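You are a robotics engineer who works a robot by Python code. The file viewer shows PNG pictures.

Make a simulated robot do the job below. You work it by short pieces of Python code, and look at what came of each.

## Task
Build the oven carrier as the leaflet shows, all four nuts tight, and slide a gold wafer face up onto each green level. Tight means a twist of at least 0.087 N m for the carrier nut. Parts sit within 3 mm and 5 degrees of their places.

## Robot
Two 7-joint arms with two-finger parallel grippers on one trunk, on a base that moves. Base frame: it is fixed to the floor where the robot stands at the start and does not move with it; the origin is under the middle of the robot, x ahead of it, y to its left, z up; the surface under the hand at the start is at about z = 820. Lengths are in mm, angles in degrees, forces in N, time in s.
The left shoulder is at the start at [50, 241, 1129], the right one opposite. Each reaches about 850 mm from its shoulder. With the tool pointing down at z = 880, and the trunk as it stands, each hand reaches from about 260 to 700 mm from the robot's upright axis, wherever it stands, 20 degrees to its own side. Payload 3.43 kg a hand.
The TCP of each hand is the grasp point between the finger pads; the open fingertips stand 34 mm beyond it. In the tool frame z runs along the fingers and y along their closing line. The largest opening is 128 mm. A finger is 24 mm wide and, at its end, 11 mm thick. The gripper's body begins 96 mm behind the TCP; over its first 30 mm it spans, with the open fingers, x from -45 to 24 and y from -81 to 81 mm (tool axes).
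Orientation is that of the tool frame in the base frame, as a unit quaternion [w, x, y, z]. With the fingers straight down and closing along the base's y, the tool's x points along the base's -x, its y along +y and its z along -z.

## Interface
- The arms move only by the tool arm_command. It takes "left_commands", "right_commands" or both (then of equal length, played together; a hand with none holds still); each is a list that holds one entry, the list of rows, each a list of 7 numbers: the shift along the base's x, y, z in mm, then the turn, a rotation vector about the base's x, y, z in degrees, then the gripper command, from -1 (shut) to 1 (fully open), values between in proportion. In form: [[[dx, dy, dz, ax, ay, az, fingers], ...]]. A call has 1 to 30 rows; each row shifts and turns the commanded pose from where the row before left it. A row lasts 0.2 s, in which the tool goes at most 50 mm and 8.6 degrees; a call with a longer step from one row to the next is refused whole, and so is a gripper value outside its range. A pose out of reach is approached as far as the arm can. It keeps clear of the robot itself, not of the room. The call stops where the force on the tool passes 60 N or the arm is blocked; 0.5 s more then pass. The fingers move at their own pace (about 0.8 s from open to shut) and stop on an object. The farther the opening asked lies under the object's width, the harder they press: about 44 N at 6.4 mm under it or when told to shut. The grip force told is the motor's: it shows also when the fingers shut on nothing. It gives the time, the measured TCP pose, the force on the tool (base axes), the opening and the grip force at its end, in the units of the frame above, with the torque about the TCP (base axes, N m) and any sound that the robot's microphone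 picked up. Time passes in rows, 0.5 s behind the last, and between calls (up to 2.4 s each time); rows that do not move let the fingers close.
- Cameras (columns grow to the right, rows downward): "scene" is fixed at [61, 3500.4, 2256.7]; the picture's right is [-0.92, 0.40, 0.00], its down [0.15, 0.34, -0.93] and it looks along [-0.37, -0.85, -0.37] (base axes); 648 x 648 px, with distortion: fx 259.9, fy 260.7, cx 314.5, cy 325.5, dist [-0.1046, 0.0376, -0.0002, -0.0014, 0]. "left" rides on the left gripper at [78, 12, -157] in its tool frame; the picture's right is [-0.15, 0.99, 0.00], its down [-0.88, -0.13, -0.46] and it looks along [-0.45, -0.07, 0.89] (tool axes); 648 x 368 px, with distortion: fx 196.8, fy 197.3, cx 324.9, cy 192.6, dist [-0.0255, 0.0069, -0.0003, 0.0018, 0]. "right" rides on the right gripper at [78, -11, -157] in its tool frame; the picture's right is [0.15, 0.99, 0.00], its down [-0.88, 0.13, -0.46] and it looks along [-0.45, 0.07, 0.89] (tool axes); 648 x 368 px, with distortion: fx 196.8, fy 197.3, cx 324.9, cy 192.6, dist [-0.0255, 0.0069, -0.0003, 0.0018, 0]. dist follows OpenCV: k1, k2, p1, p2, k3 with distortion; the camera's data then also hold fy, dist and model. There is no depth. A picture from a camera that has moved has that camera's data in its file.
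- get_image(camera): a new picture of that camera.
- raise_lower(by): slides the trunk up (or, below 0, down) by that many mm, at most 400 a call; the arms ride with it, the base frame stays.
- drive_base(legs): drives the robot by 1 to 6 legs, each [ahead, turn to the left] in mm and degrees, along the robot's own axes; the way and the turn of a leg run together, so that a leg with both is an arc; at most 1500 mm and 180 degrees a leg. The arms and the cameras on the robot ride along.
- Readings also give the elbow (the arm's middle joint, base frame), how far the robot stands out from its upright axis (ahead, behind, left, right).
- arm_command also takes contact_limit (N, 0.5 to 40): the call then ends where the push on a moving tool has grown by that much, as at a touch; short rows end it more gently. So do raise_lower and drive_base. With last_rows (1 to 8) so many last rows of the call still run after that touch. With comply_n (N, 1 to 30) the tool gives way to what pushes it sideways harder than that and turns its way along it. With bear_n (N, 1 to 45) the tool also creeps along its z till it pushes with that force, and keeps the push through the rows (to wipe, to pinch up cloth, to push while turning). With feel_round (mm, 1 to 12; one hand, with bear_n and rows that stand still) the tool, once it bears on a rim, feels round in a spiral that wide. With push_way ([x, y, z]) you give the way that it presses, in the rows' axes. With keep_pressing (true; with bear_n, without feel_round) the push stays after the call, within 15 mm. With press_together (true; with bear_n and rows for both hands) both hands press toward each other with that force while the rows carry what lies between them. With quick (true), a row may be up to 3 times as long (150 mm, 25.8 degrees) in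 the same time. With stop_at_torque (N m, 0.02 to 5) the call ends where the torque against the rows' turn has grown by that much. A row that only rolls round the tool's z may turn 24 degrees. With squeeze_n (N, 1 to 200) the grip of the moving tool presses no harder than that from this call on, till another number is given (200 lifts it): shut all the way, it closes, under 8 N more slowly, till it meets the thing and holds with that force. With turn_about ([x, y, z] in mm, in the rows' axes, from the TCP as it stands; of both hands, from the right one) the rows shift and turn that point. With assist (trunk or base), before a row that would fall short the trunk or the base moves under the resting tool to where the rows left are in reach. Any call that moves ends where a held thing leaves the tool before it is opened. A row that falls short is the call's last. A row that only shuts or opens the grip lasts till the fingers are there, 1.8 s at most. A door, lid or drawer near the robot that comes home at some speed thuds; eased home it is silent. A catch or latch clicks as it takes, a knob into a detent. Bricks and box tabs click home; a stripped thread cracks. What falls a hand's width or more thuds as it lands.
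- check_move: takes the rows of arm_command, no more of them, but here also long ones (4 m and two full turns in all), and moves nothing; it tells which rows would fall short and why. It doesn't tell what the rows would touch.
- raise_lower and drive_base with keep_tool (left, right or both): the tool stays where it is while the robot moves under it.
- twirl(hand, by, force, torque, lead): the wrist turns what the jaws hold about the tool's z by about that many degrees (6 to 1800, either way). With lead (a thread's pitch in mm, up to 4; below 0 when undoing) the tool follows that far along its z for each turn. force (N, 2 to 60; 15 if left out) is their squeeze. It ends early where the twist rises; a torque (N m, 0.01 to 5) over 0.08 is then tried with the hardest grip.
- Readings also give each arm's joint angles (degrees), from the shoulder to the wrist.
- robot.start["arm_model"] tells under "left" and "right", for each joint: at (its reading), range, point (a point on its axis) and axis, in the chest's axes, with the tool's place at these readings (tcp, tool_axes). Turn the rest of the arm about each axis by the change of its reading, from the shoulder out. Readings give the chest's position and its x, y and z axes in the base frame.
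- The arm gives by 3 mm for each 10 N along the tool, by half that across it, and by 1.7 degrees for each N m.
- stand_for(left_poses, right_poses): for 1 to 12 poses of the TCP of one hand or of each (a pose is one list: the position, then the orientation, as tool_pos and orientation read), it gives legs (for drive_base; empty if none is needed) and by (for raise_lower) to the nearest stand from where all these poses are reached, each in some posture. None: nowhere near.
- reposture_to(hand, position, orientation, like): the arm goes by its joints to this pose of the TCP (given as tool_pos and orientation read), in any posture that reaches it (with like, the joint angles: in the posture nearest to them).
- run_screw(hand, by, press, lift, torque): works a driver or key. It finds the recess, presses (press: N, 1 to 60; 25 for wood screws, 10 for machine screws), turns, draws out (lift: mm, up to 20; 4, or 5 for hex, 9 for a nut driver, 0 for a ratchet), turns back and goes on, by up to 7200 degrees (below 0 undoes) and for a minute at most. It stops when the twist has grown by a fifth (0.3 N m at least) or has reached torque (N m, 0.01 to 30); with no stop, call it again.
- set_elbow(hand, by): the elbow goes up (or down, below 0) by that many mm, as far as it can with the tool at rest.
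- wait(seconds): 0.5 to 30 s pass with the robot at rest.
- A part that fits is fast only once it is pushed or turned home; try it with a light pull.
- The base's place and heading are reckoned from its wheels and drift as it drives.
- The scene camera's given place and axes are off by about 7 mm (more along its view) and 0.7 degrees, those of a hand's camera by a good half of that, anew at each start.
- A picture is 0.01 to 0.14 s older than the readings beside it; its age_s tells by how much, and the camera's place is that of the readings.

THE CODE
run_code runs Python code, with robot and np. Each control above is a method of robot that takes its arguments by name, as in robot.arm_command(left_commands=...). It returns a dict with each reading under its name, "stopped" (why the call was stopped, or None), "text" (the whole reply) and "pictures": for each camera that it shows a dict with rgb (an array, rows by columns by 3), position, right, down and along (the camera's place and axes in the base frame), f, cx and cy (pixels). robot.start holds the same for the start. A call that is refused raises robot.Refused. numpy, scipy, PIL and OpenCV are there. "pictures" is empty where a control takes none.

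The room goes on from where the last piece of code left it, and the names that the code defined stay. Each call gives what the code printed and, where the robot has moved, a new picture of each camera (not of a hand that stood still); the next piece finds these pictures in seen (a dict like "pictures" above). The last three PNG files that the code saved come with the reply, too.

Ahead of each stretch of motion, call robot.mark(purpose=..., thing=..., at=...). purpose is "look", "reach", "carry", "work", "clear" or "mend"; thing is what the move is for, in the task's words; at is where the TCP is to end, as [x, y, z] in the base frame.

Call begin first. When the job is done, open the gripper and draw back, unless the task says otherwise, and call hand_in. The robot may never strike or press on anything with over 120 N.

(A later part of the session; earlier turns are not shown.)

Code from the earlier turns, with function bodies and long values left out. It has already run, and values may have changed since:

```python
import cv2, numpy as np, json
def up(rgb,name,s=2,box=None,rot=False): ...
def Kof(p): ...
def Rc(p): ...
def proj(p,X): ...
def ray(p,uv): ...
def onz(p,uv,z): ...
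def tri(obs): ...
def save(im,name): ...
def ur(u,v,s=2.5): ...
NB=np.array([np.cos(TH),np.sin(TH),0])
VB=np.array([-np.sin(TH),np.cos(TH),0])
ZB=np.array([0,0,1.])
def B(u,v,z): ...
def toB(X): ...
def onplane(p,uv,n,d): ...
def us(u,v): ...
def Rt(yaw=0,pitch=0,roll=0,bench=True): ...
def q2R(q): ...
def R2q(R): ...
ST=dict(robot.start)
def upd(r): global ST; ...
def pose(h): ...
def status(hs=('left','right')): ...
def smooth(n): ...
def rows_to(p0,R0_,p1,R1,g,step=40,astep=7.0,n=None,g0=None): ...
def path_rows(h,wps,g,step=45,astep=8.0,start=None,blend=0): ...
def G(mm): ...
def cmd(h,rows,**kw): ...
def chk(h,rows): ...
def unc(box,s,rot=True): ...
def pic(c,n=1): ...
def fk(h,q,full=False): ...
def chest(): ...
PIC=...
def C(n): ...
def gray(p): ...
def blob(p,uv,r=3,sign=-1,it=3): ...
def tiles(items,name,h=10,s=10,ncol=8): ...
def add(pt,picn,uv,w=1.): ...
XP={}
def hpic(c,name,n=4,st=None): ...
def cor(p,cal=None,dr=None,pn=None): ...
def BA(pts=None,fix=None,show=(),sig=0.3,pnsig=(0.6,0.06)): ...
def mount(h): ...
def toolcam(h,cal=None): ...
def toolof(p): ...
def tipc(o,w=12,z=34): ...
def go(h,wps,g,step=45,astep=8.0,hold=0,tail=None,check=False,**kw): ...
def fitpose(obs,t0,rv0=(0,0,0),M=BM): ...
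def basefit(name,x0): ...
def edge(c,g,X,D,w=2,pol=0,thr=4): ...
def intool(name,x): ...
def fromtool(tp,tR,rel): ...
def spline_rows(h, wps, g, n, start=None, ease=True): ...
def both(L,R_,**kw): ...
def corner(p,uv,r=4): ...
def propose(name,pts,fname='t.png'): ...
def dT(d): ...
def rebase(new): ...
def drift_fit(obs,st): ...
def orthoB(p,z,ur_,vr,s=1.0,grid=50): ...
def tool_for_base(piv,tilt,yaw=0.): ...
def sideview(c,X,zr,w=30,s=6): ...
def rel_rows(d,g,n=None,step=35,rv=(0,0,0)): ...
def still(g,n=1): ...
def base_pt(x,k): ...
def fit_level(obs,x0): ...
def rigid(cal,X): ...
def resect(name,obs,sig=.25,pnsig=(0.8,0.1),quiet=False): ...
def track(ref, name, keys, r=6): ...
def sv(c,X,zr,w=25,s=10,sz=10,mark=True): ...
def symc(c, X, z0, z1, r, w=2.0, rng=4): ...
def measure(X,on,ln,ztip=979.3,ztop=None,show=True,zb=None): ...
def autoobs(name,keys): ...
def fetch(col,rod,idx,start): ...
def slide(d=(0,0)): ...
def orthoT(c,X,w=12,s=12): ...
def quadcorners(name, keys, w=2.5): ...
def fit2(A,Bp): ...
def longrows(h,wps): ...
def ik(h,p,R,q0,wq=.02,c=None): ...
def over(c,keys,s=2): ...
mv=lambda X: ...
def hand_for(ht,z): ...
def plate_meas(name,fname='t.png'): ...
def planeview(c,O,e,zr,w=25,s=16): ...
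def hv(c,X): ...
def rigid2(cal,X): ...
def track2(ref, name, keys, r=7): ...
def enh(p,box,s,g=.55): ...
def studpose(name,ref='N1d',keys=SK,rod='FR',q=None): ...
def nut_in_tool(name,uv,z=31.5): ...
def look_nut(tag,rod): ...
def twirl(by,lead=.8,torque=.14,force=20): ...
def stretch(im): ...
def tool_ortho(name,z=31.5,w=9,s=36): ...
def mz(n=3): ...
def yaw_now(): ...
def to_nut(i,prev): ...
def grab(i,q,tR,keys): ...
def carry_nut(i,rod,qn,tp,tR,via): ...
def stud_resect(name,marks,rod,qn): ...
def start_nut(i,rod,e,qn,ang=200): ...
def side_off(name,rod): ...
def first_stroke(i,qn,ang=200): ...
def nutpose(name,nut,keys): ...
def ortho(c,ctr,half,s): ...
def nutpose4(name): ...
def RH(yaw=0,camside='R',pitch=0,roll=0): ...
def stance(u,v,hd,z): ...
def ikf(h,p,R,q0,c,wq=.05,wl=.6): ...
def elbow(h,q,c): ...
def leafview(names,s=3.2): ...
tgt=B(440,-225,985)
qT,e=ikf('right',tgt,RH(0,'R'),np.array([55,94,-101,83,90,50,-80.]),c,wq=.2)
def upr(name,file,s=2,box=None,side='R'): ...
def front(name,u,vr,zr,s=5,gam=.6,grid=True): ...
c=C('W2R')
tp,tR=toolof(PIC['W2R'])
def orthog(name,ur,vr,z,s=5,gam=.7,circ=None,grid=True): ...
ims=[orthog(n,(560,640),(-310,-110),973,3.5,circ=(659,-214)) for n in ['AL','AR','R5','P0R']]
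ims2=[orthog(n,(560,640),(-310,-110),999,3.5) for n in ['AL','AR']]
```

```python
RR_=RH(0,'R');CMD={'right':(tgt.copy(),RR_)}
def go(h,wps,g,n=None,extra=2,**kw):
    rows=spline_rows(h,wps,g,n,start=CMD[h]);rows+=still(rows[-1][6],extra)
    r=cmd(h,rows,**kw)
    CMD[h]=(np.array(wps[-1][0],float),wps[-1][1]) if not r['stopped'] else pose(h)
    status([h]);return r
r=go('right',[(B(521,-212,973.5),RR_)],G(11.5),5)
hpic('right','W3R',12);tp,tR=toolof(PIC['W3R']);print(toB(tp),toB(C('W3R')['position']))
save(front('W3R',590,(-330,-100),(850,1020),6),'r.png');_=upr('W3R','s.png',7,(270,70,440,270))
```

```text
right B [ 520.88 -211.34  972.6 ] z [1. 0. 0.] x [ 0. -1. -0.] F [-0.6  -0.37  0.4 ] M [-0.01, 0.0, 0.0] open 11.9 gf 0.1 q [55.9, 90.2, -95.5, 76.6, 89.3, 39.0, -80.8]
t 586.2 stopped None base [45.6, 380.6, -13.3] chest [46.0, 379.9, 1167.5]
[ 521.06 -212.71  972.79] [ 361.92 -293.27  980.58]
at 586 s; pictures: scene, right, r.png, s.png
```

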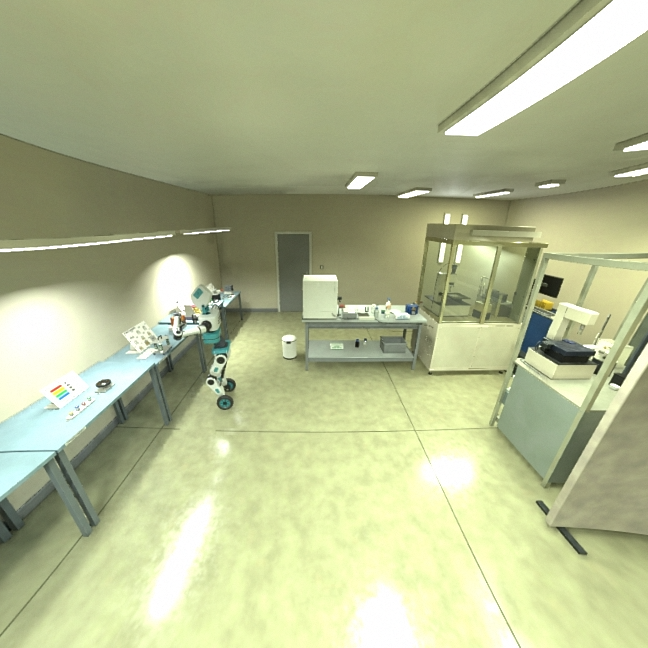

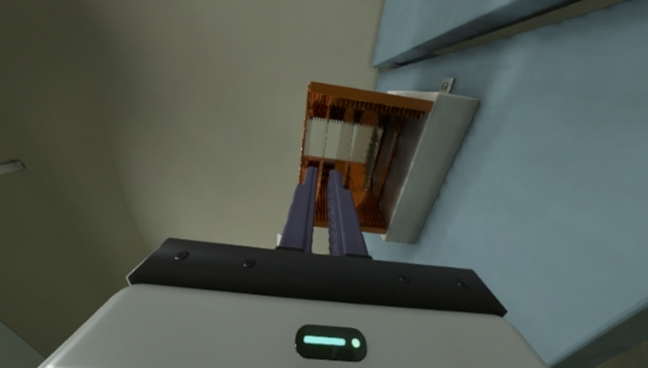

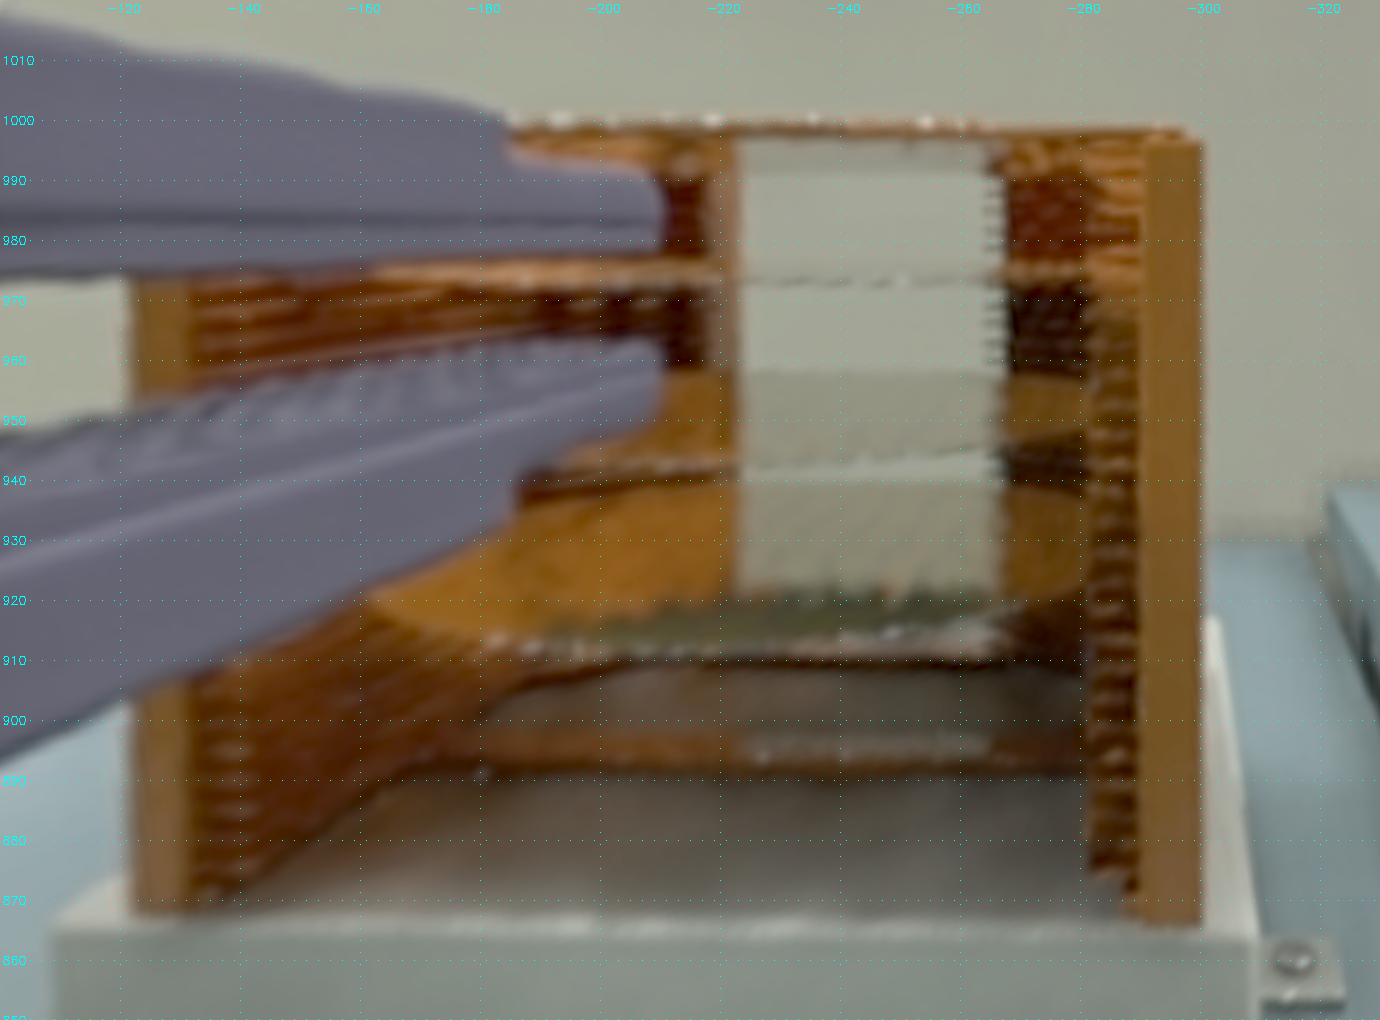

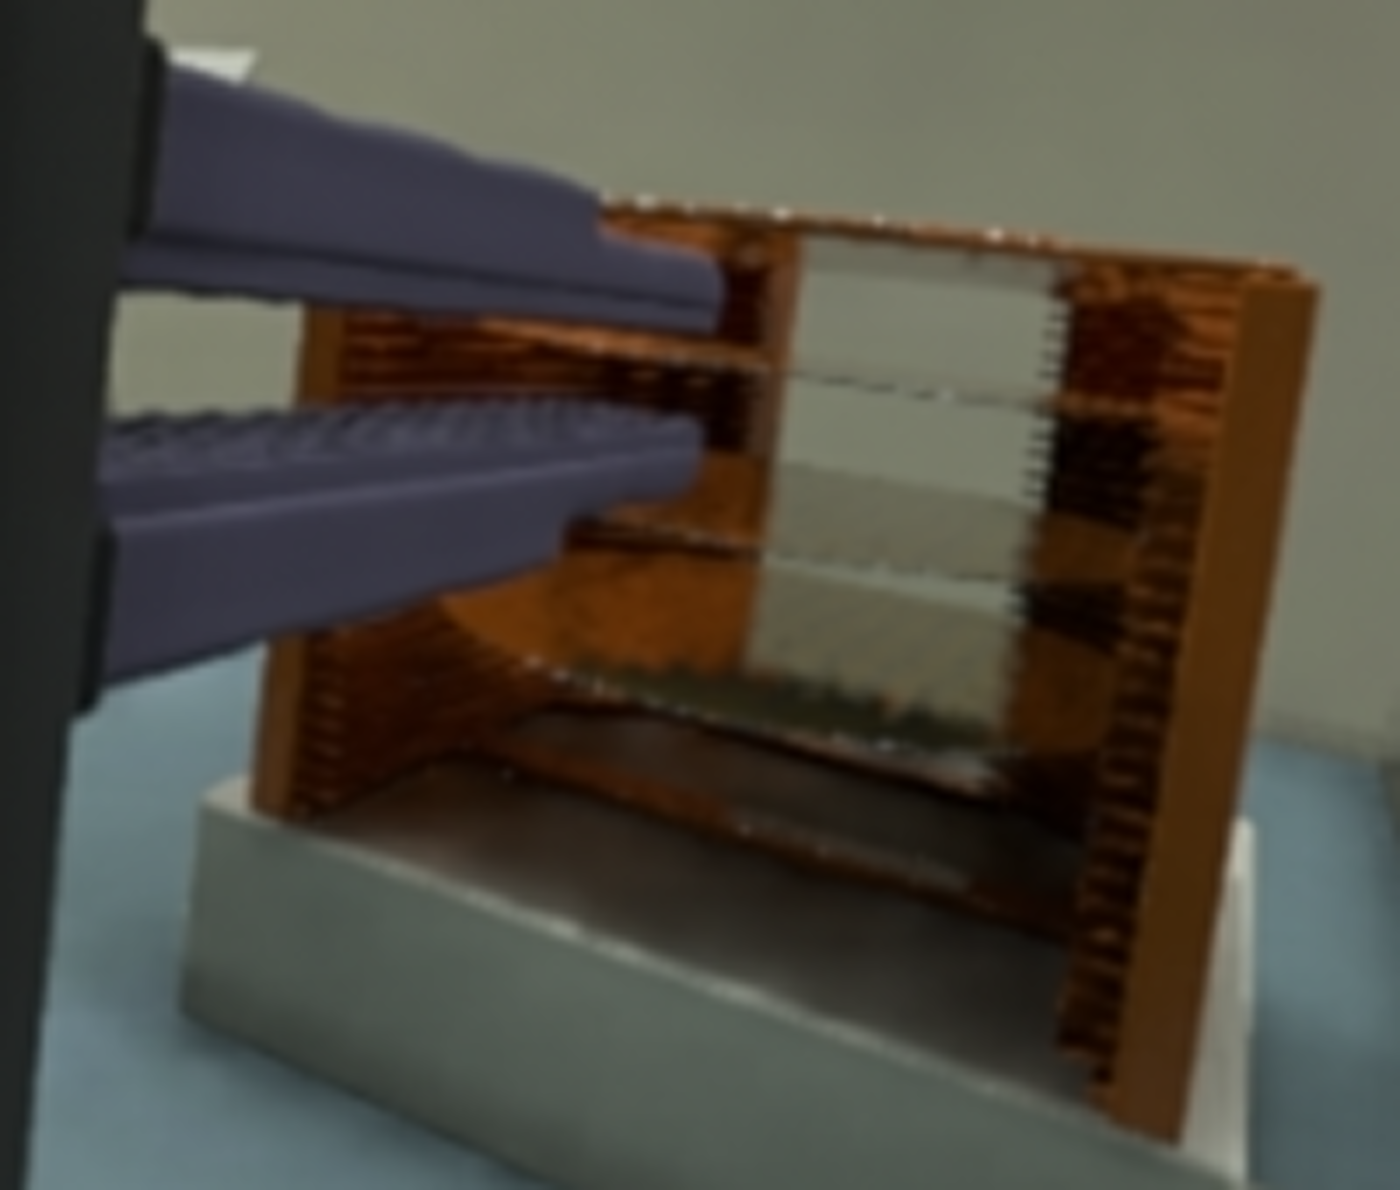

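```python
robot.mark(purpose='reach',thing='gold wafer 1 in the cassette',at=list(map(float,B(565.5,-213,974))))
r=go('right',[(B(565.5,-213,974.4),RR_)],G(11.5),8,contact_limit=2)
hpic('right','W4R',12);tp,tR=toolof(PIC['W4R']);print(toB(tp),toB(C('W4R')['position']),ST['right_mean force'])
save(front('W4R',590,(-310,-150),(930,1010),9),'r.png');_=upr('W4R','s.png',7,(270,70,440,270))
```

```text
right B [ 564.26 -212.47  973.  ] z [1. 0. 0.] x [ 0. -1. -0.] F [-0.48 -1.41 -0.4 ] M [0.02, -0.02, 0.03] open 11.9 gf 0.1 q [57.7, 83.0, -93.0, 66.6, 84.5, 34.9, -75.7]
t 589.0 stopped None base [45.6, 380.6, -13.3] chest [46.0, 379.9, 1167.5]
[ 564.54 -213.38  972.96] [ 405.63 -294.38  980.78] [-0.22, -0.36, 0.04]
at 589 s; pictures: scene, right, r.png, s.png
```

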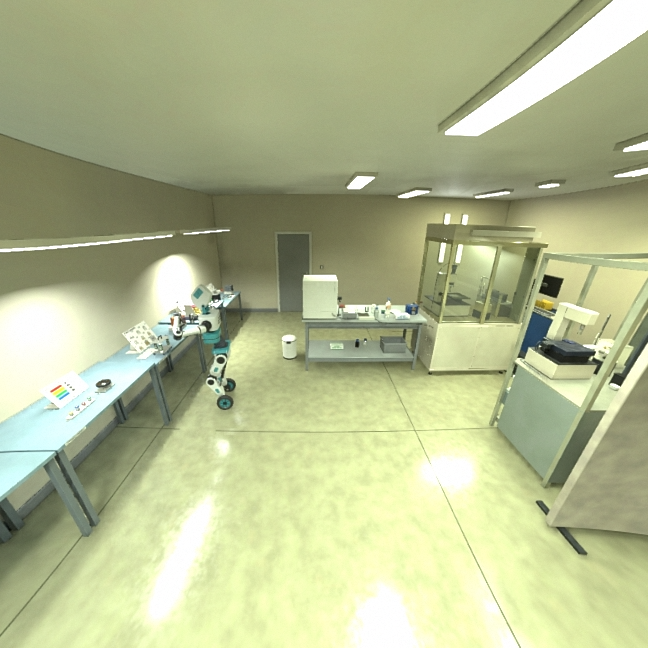

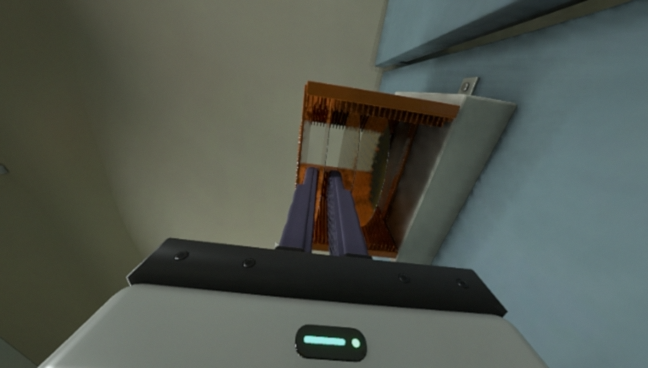

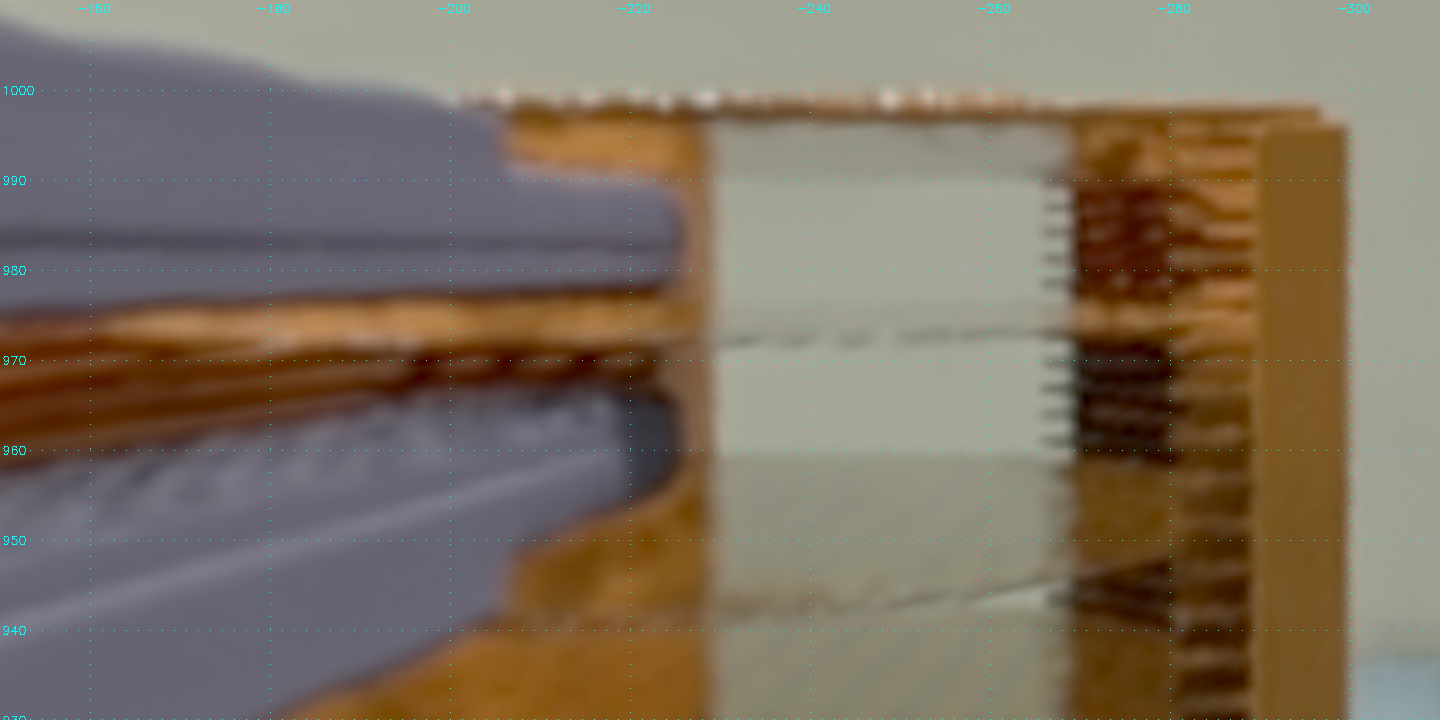

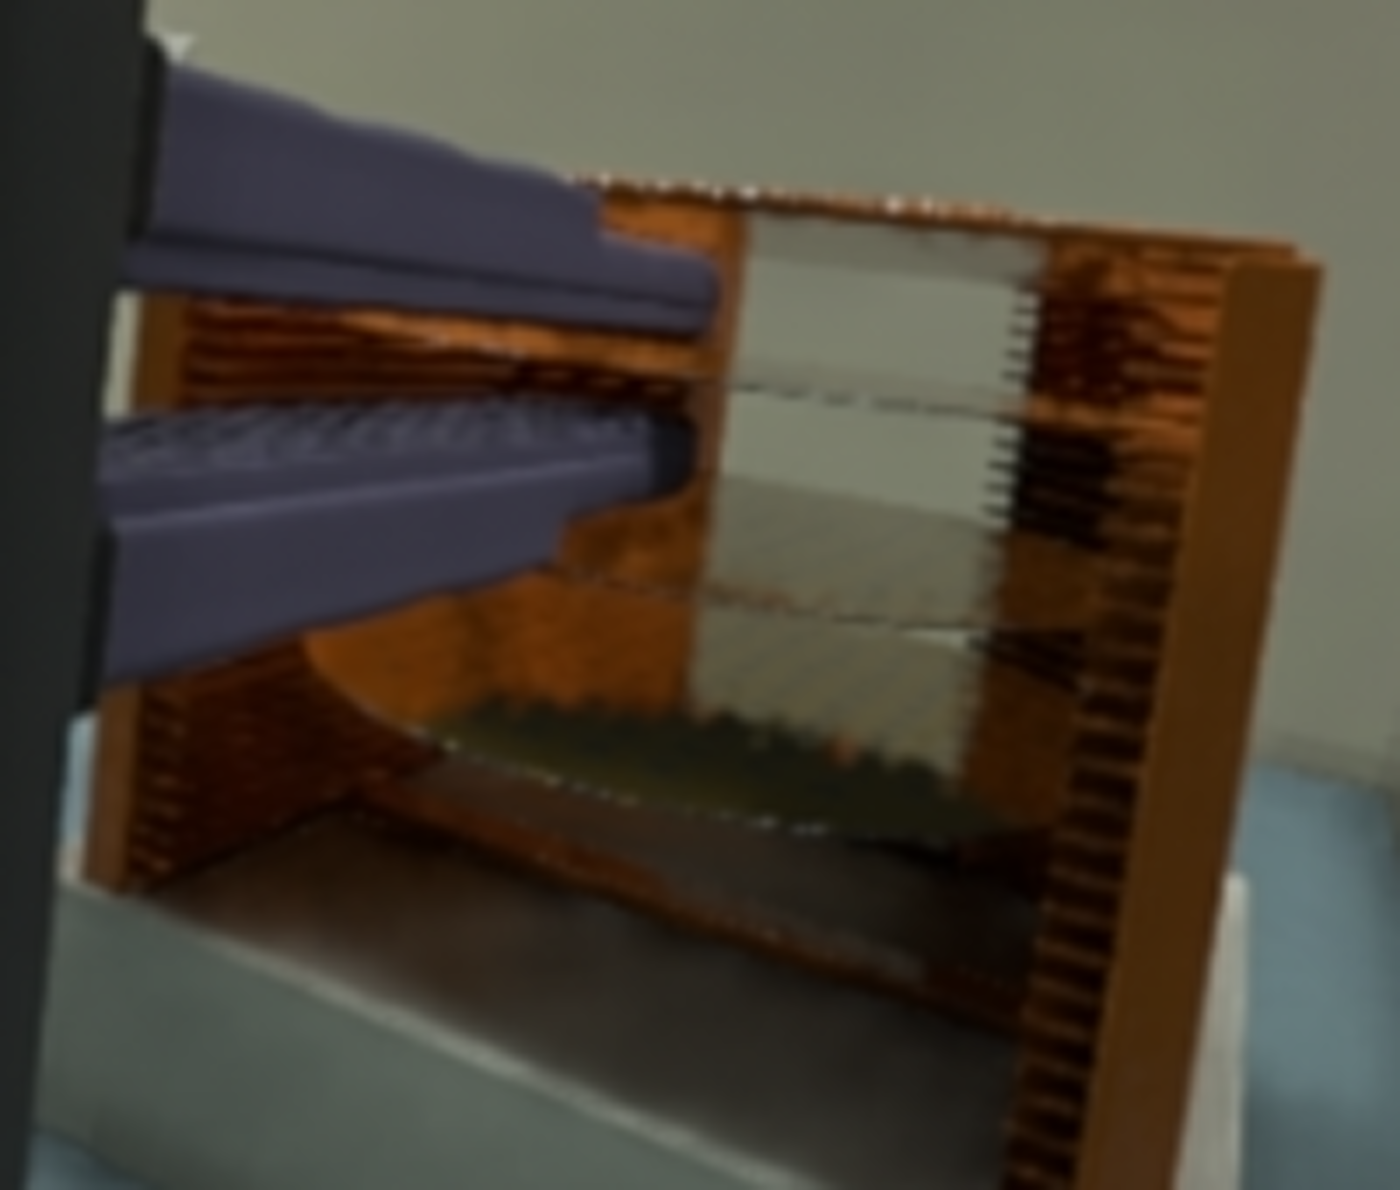

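```python
r=cmd('right',still(-1,1)+still(-1,2),squeeze_n=7.5);status(['right']);print(ST['right_mean force'],[l for l in r['text'].split('\n') if 'sound' in l or 'heard' in l])
hpic('right','W5R',12);tp,tR=toolof(PIC['W5R']);print(toB(tp))
save(np.vstack([front('W4R',590,(-310,-150),(950,1000),9),front('W5R',590,(-310,-150),(950,1000),9)]),'r.png')
```

```text
right B [ 564.26 -212.47  973.5 ] z [1. 0. 0.] x [ 0. -1.  0.] F [-0.5   0.65  1.5 ] M [-0.04, -0.06, -0.02] open 0.7 gf 1.4 q [57.7, 83.0, -93.0, 66.6, 84.5, 35.0, -75.8]
t 594.6 stopped None base [45.6, 380.6, -13.3] chest [45.9, 380.1, 1167.5]
[0.13, -0.02, 0.65] []
[ 564.57 -213.4   973.37]
at 595 s; pictures: scene, right, r.png
```

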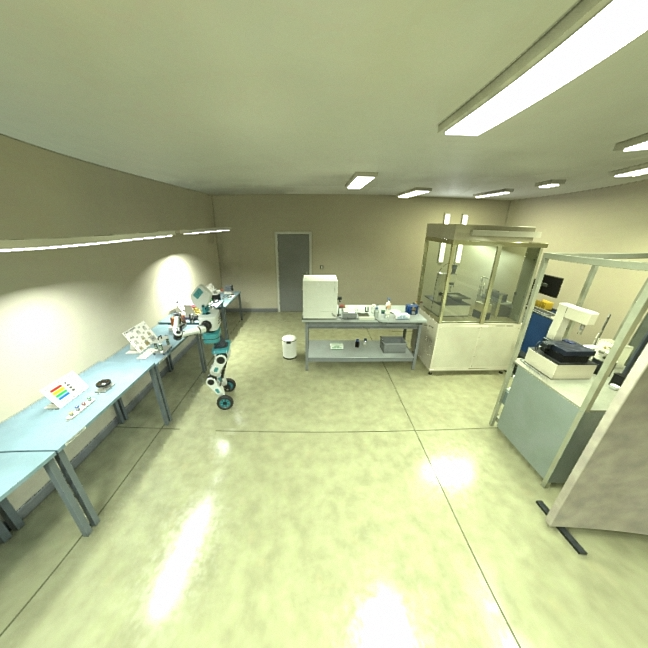

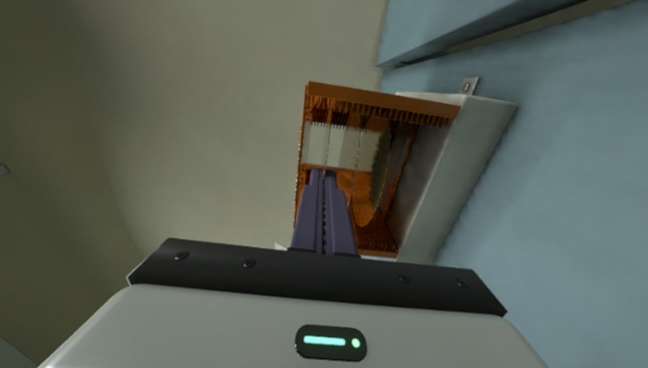

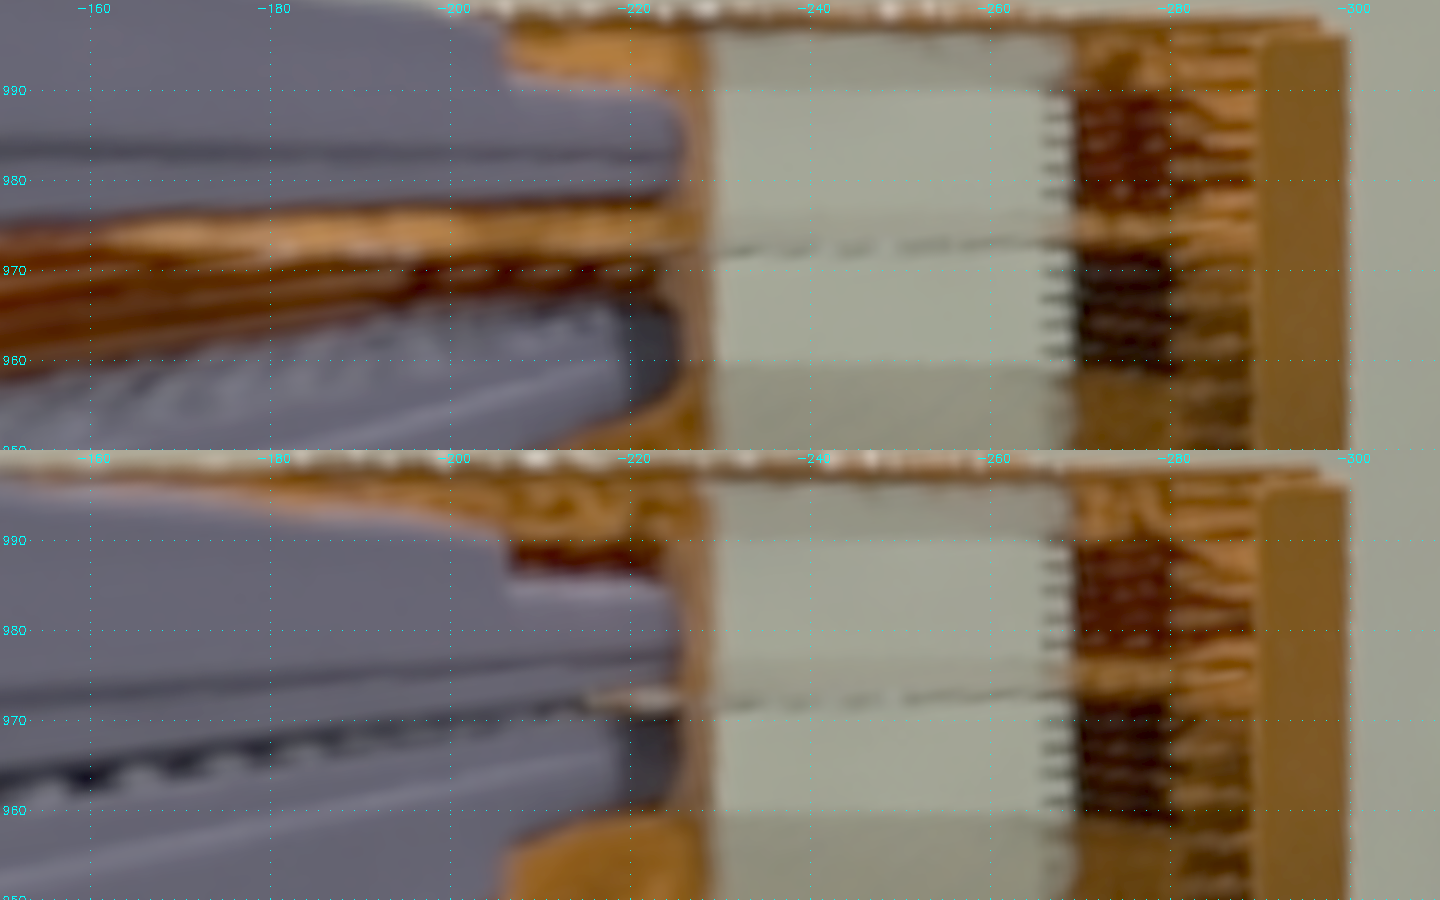

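```python
r=upd(robot.wait(seconds=1.0));status(['right']);print(r['text'])
```

```text
right B [ 564.26 -212.47  973.5 ] z [1. 0. 0.] x [ 0. -1.  0.] F [-0.81 -0.14  1.1 ] M [-0.03, -0.03, 0.0] open 0.7 gf 1.9 q [57.7, 83.0, -93.0, 66.6, 84.5, 35.0, -75.8]
t 595.6 stopped None base [45.6, 380.6, -13.3] chest [45.9, 380.1, 1167.5]
clock: 595.6
left_tool_pos: [422.7, 475.4, 1077.9]
left_orientation: [0.0, 0.318, 0.948, -0.001]
left_ft_force: [0.3, -0.1, -0.5]
left_mean force: [0.22, -0.15, -0.1]
left_moment: [0.0, 0.01, 0.0]
left_opening: 16.5
left_grip_force: 0.1
left_joint angles: [91.6, 43.9, -61.3, 121.0, -72.5, 114.5, -122.4]
left_elbow: [426.7, 745.9, 1181.4]
right_tool_pos: [432.0, -420.6, 973.5]
right_orientation: [-0.389, 0.388, -0.589, 0.592]
right_ft_force: [-0.8, 0.2, 1.1]
right_mean force: [-0.16, 0.01, 1.07]
right_moment: [-0.03, -0.03, 0.0]
right_opening: 0.7
right_grip_force: 1.9
right_joint angles: [57.7, 83.0, -93.0, 66.6, 84.5, 35.0, -75.8]
right_elbow: [17.9, -174.2, 1132.8]
trunk travel left (down, up): [-337.0, 64.0]
robot x, y, heading: [45.6, 380.6, -13.3]
stands out: [597.0, 280.0, 513.0, 760.0]
chest position: [45.9, 380.1, 1167.5]
chest axes: [[0.9732, -0.23, 0.0001], [0.23, 0.9732, -0.0001], [-0.0001, 0.0001, 1.0]]
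at 596 s; pictures: scene
```

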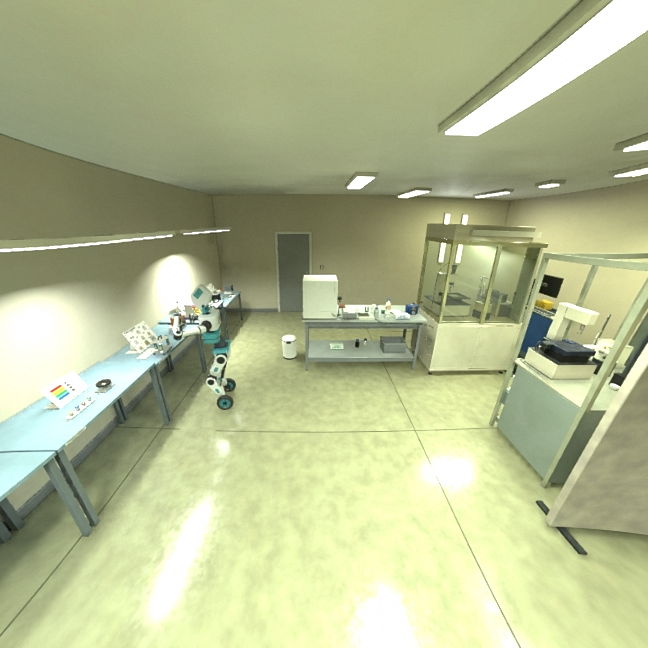

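```python
r=cmd('right',still(-1,1),squeeze_n=12);status(['right']);print(ST['right_mean force'],[l for l in r['text'].split('\n') if not l.startswith(('left_','right_','trunk','robot x','stands','chest'))])
```

```text
right B [ 564.26 -212.47  973.5 ] z [1. 0. 0.] x [ 0. -1.  0.] F [-0.05 -0.89  0.8 ] M [-0.03, -0.05, 0.02] open 0.7 gf 1.4 q [57.7, 83.0, -93.0, 66.6, 84.5, 35.0, -75.8]
t 595.9 stopped None base [45.6, 380.6, -13.3] chest [45.9, 380.1, 1167.5]
[-0.18, 0.24, 0.81] ['clock: 595.9', "right joints allow a turn about the tool's z of: [250.0, -90.0]"]
at 596 s; pictures: scene
```

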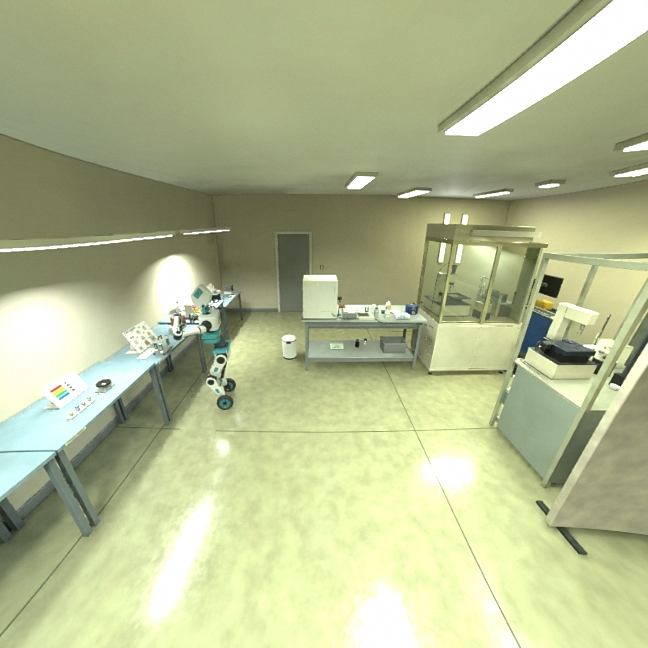

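```python
for i in range(2):
    r=upd(robot.wait(seconds=1.0));print(ST['clock'],ST['right_opening'],ST['right_grip_force'],ST['right_mean force'])
```

```text
596.9 0.7 1.8 [-0.03, 0.23, 0.73]
597.9 0.7 1.5 [0.1, -0.04, 1.16]
at 598 s; pictures: scene
```

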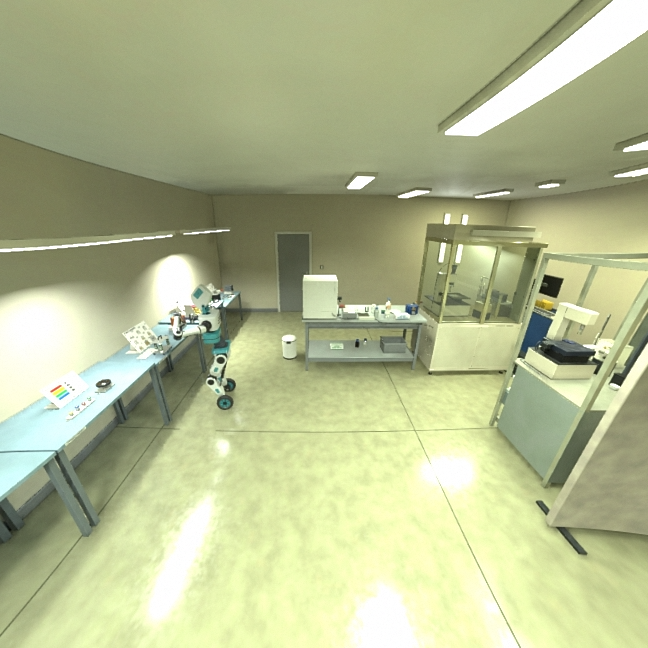

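```python
r=cmd('right',still(-1,4),squeeze_n=24);status(['right']);print(ST['right_mean force'],[l for l in r['text'].split('\n') if not l.startswith(('left_','right_','trunk','robot x','stands','chest'))])
```

```text
right B [ 564.16 -212.51  973.5 ] z [1. 0. 0.] x [ 0. -1.  0.] F [ 0.58 -0.07  0.7 ] M [-0.05, -0.01, -0.02] open 0.7 gf 0.7 q [57.7, 83.0, -93.0, 66.6, 84.5, 35.0, -75.8]
t 598.8 stopped None base [45.6, 380.6, -13.3] chest [45.9, 380.1, 1167.5]
[0.2, -0.16, 1.12] ['clock: 598.8', "right joints allow a turn about the tool's z of: [250.0, -90.0]"]
at 599 s; pictures: scene
```

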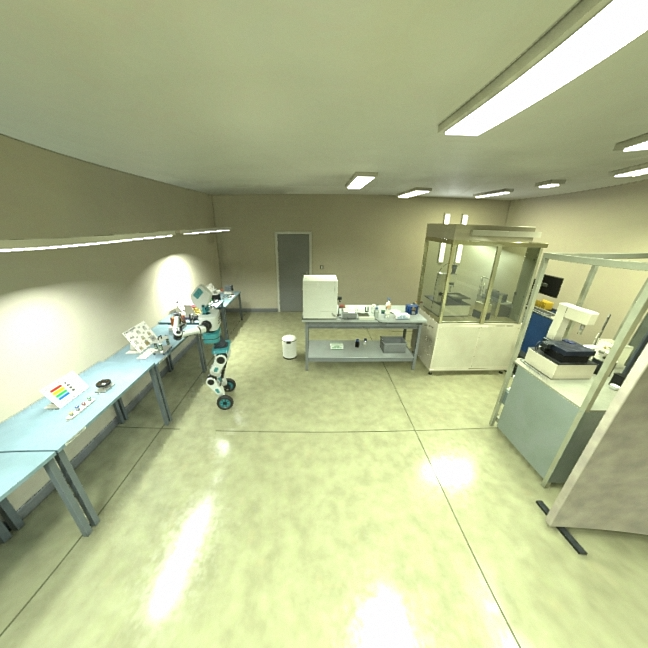

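```python
robot.mark(purpose='carry',thing='gold wafer 1 out of the cassette',at=list(map(float,B(420,-212,975))))
p0=CMD['right'][0]
rows=[[*map(float,B(-2.5,0,1.1)),0,0,0,-1]]+[[*map(float,B(-4.7,0.04,0)),0,0,0,-1]]*8+still(-1,3)
r=cmd('right',rows,contact_limit=3);status(['right']);print(ST['right_mean force'])
CMD['right']=(p0+np.sum(np.array(rows)[:,:3],0),RR_) if not r['stopped'] else pose('right')
hpic('right','W6R',12);tp,tR=toolof(PIC['W6R']);print(toB(tp))
a=upr('W5R',None,9,(300,90,370,260));b=upr('W6R',None,9,(300,90,370,260));save(np.vstack([a,b]),'r.png')
```

```text
right B [ 526.66 -212.85  976.8 ] z [1. 0. 0.] x [ 0. -1. -0.] F [-0.38  0.38 -0.5 ] M [0.01, -0.02, -0.02] open 0.7 gf 1.0 q [54.9, 89.8, -93.5, 75.9, 88.7, 37.9, -80.3]
t 601.4 stopped None base [45.6, 380.6, -13.3] chest [46.0, 379.9, 1167.5]
[-0.16, -0.14, -0.11]
[ 526.12 -212.37  975.89]
at 601 s; pictures: scene, right, r.png
```

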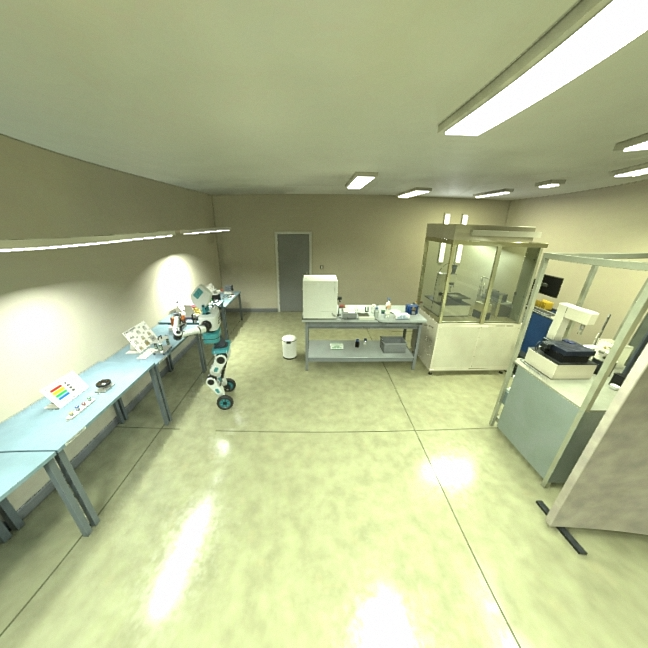

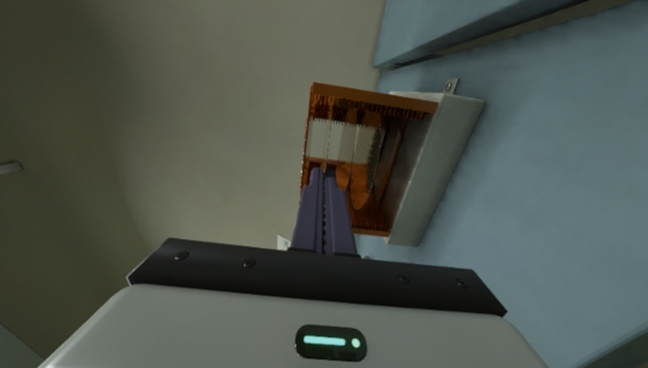

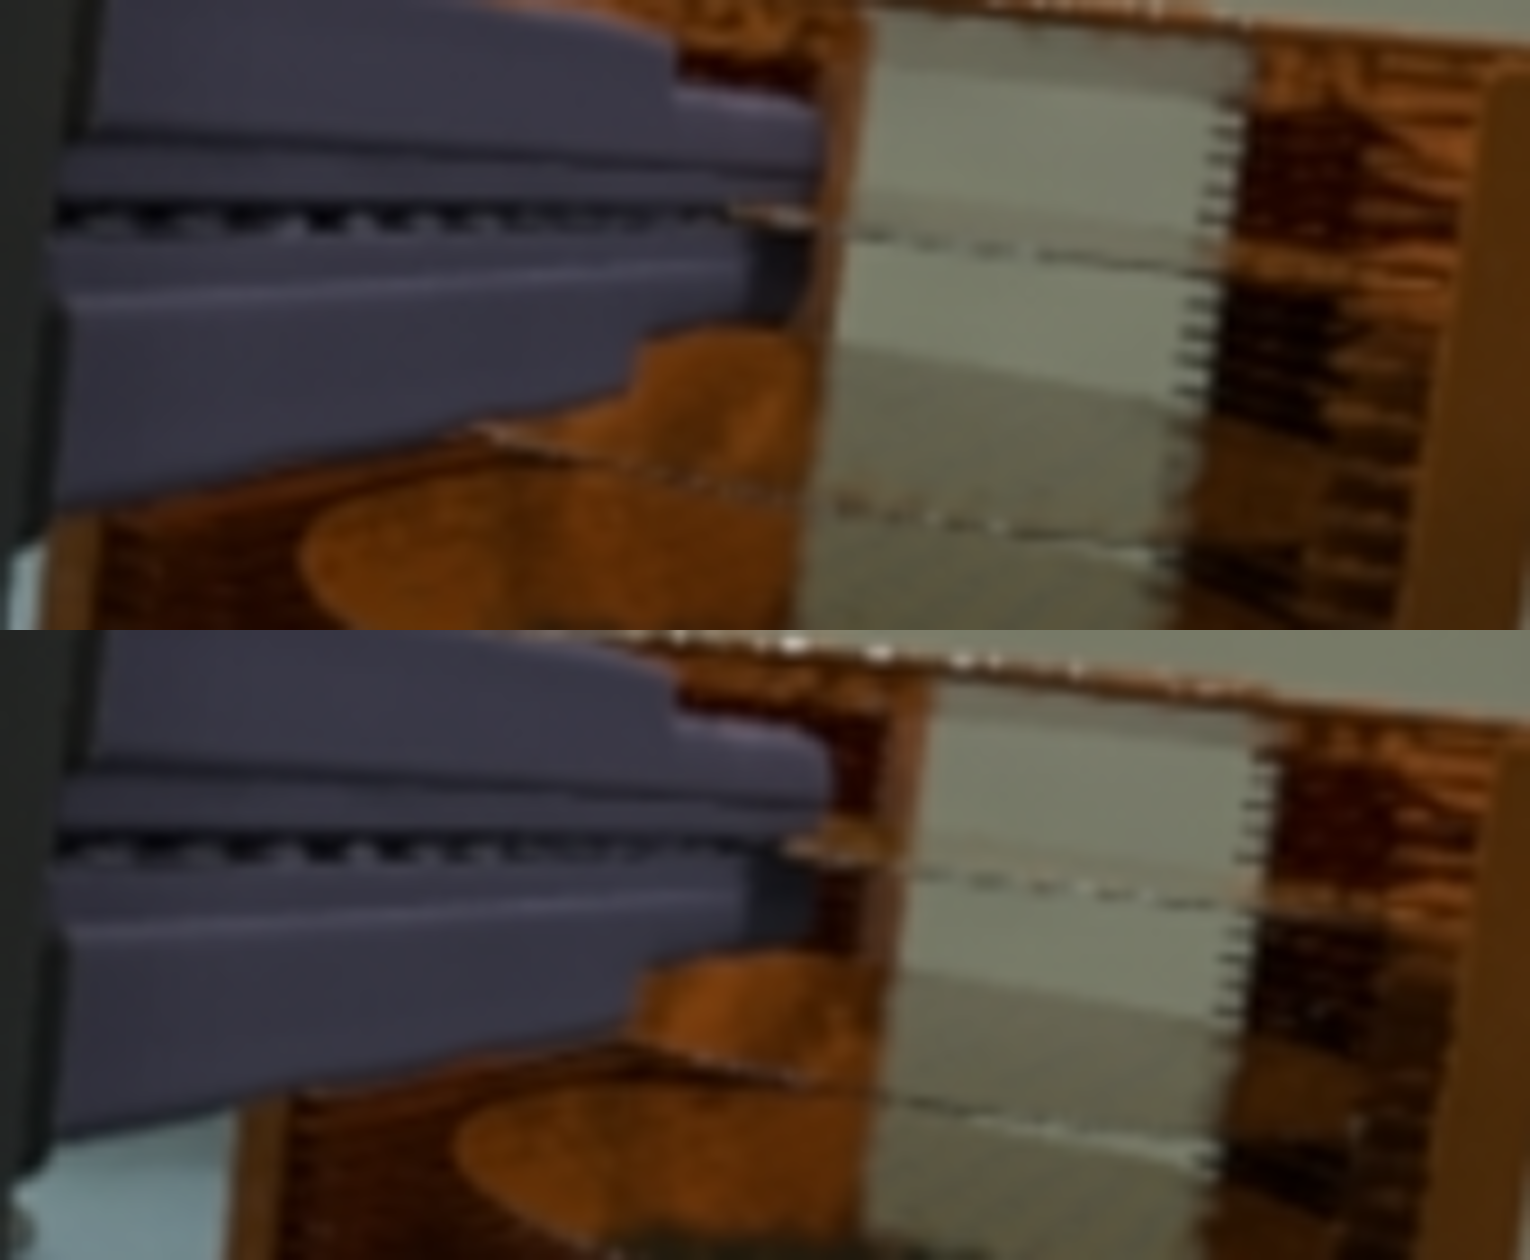

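```python
def wover(name,ctrs,box,s=9,gam=.6,step=5,side='R'):
    c=C(name);im=PIC[name]['rgb'].astype(np.uint8)[box[1]:box[3],box[0]:box[2]]
    im=cv2.resize(im,None,fx=s,fy=s,interpolation=cv2.INTER_CUBIC);im=(255*(im/255.)**gam).astype(np.uint8)
    for ctr in ctrs:
        for a in np.arange(0,360,step):
            X=ctr+75*(np.cos(np.radians(a))*NB+np.sin(np.radians(a))*VB);x=(proj(c,X)-box[:2]+.5)*s
            if np.all(np.isfinite(x)): cv2.circle(im,(int(x[0]),int(x[1])),2 if a%90==0 else 1,(0,255,255),-1)
    return np.ascontiguousarray(np.rot90(im,-1 if side=='R' else 1))
cs=[B(651,-213.5,z) for z in (942.3,912.3)]
save(np.vstack([wover('W2R',cs,(335,110,385,200),15),wover('W6R',cs,(335,105,395,215),1350/110)[:,:1350]]),'r.png')
```

```text
at 601 s; pictures: r.png
```

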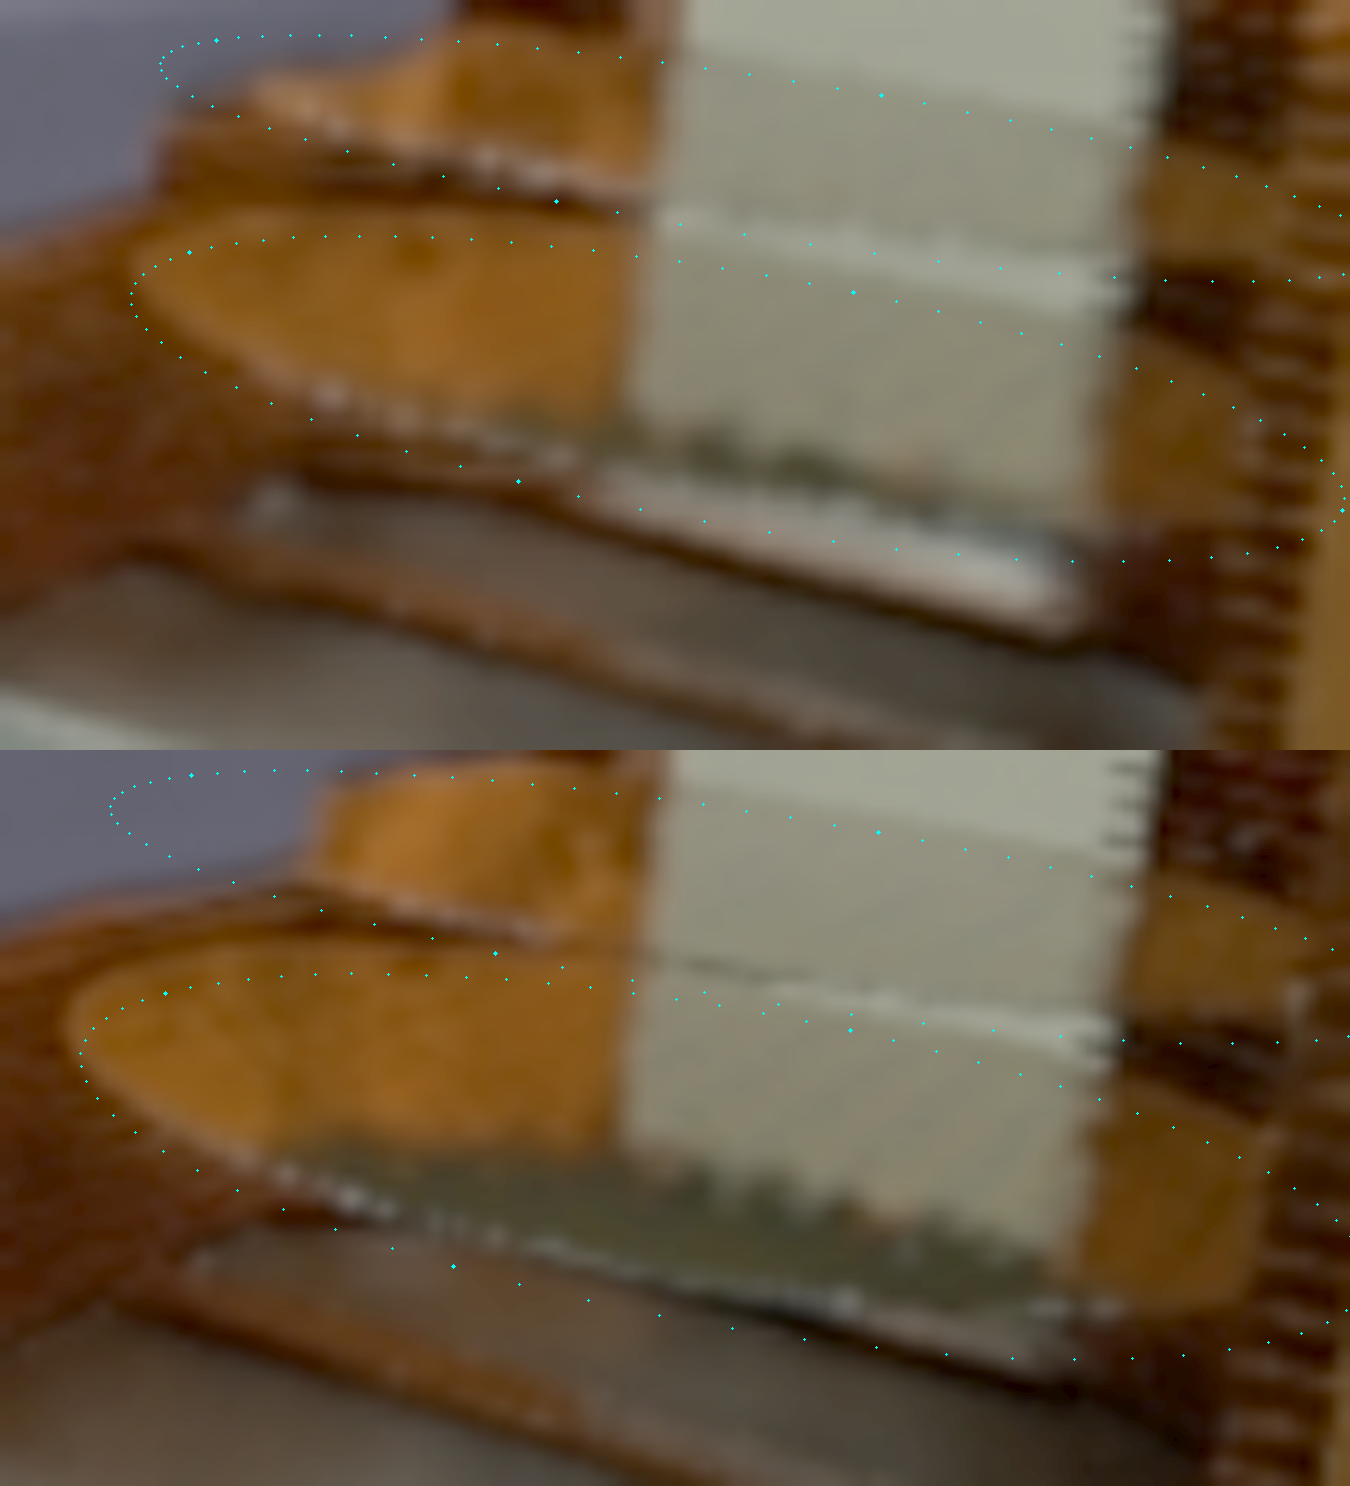

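```python
from scipy.ndimage import map_coordinates,gaussian_filter1d
def unroll(name,ctr,angs=np.arange(-180,180,.5),w=4,gam=.6):
    c=C(name);X=ctr+75*(np.cos(np.radians(angs))[:,None]*NB+np.sin(np.radians(angs))[:,None]*VB);P=proj(c,X)
    T=np.gradient(P,axis=0);T/=np.linalg.norm(T,axis=1)[:,None];N=np.c_[T[:,1],-T[:,0]]
    if np.mean(np.sum(N*(P-P.mean(0)),1))<0: N=-N
    d=np.arange(w,-w,-1/25);Q=P[None]+d[:,None,None]*N[None]
    im=cv2.remap(c['rgb'].astype(np.float32),Q[...,0].astype(np.float32),Q[...,1].astype(np.float32),cv2.INTER_CUBIC)
    im=np.clip(255*(np.clip(im,0,255)/200.)**gam,0,255).astype(np.uint8);im=cv2.resize(im,None,fx=2,fy=1)
    im[w*25,::6]=(0,255,255)
    for a in range(-180,180,30): cv2.putText(im,str(a),(int((a-angs[0])*4),12),0,.4,(0,255,255));im[14:22,int((a-angs[0])*4)]=(0,255,255)
    return im
save(np.vstack([unroll(n,B(651,-213.5,z)) for n,z in [('W2R',915.2),('W3R',915.2),('W6R',915.2),('W5R',915.2),('W2R',943.8),('W6R',943.8),('W5R',943.8)]]),'r.png')
```

```text
at 601 s; pictures: r.png
```

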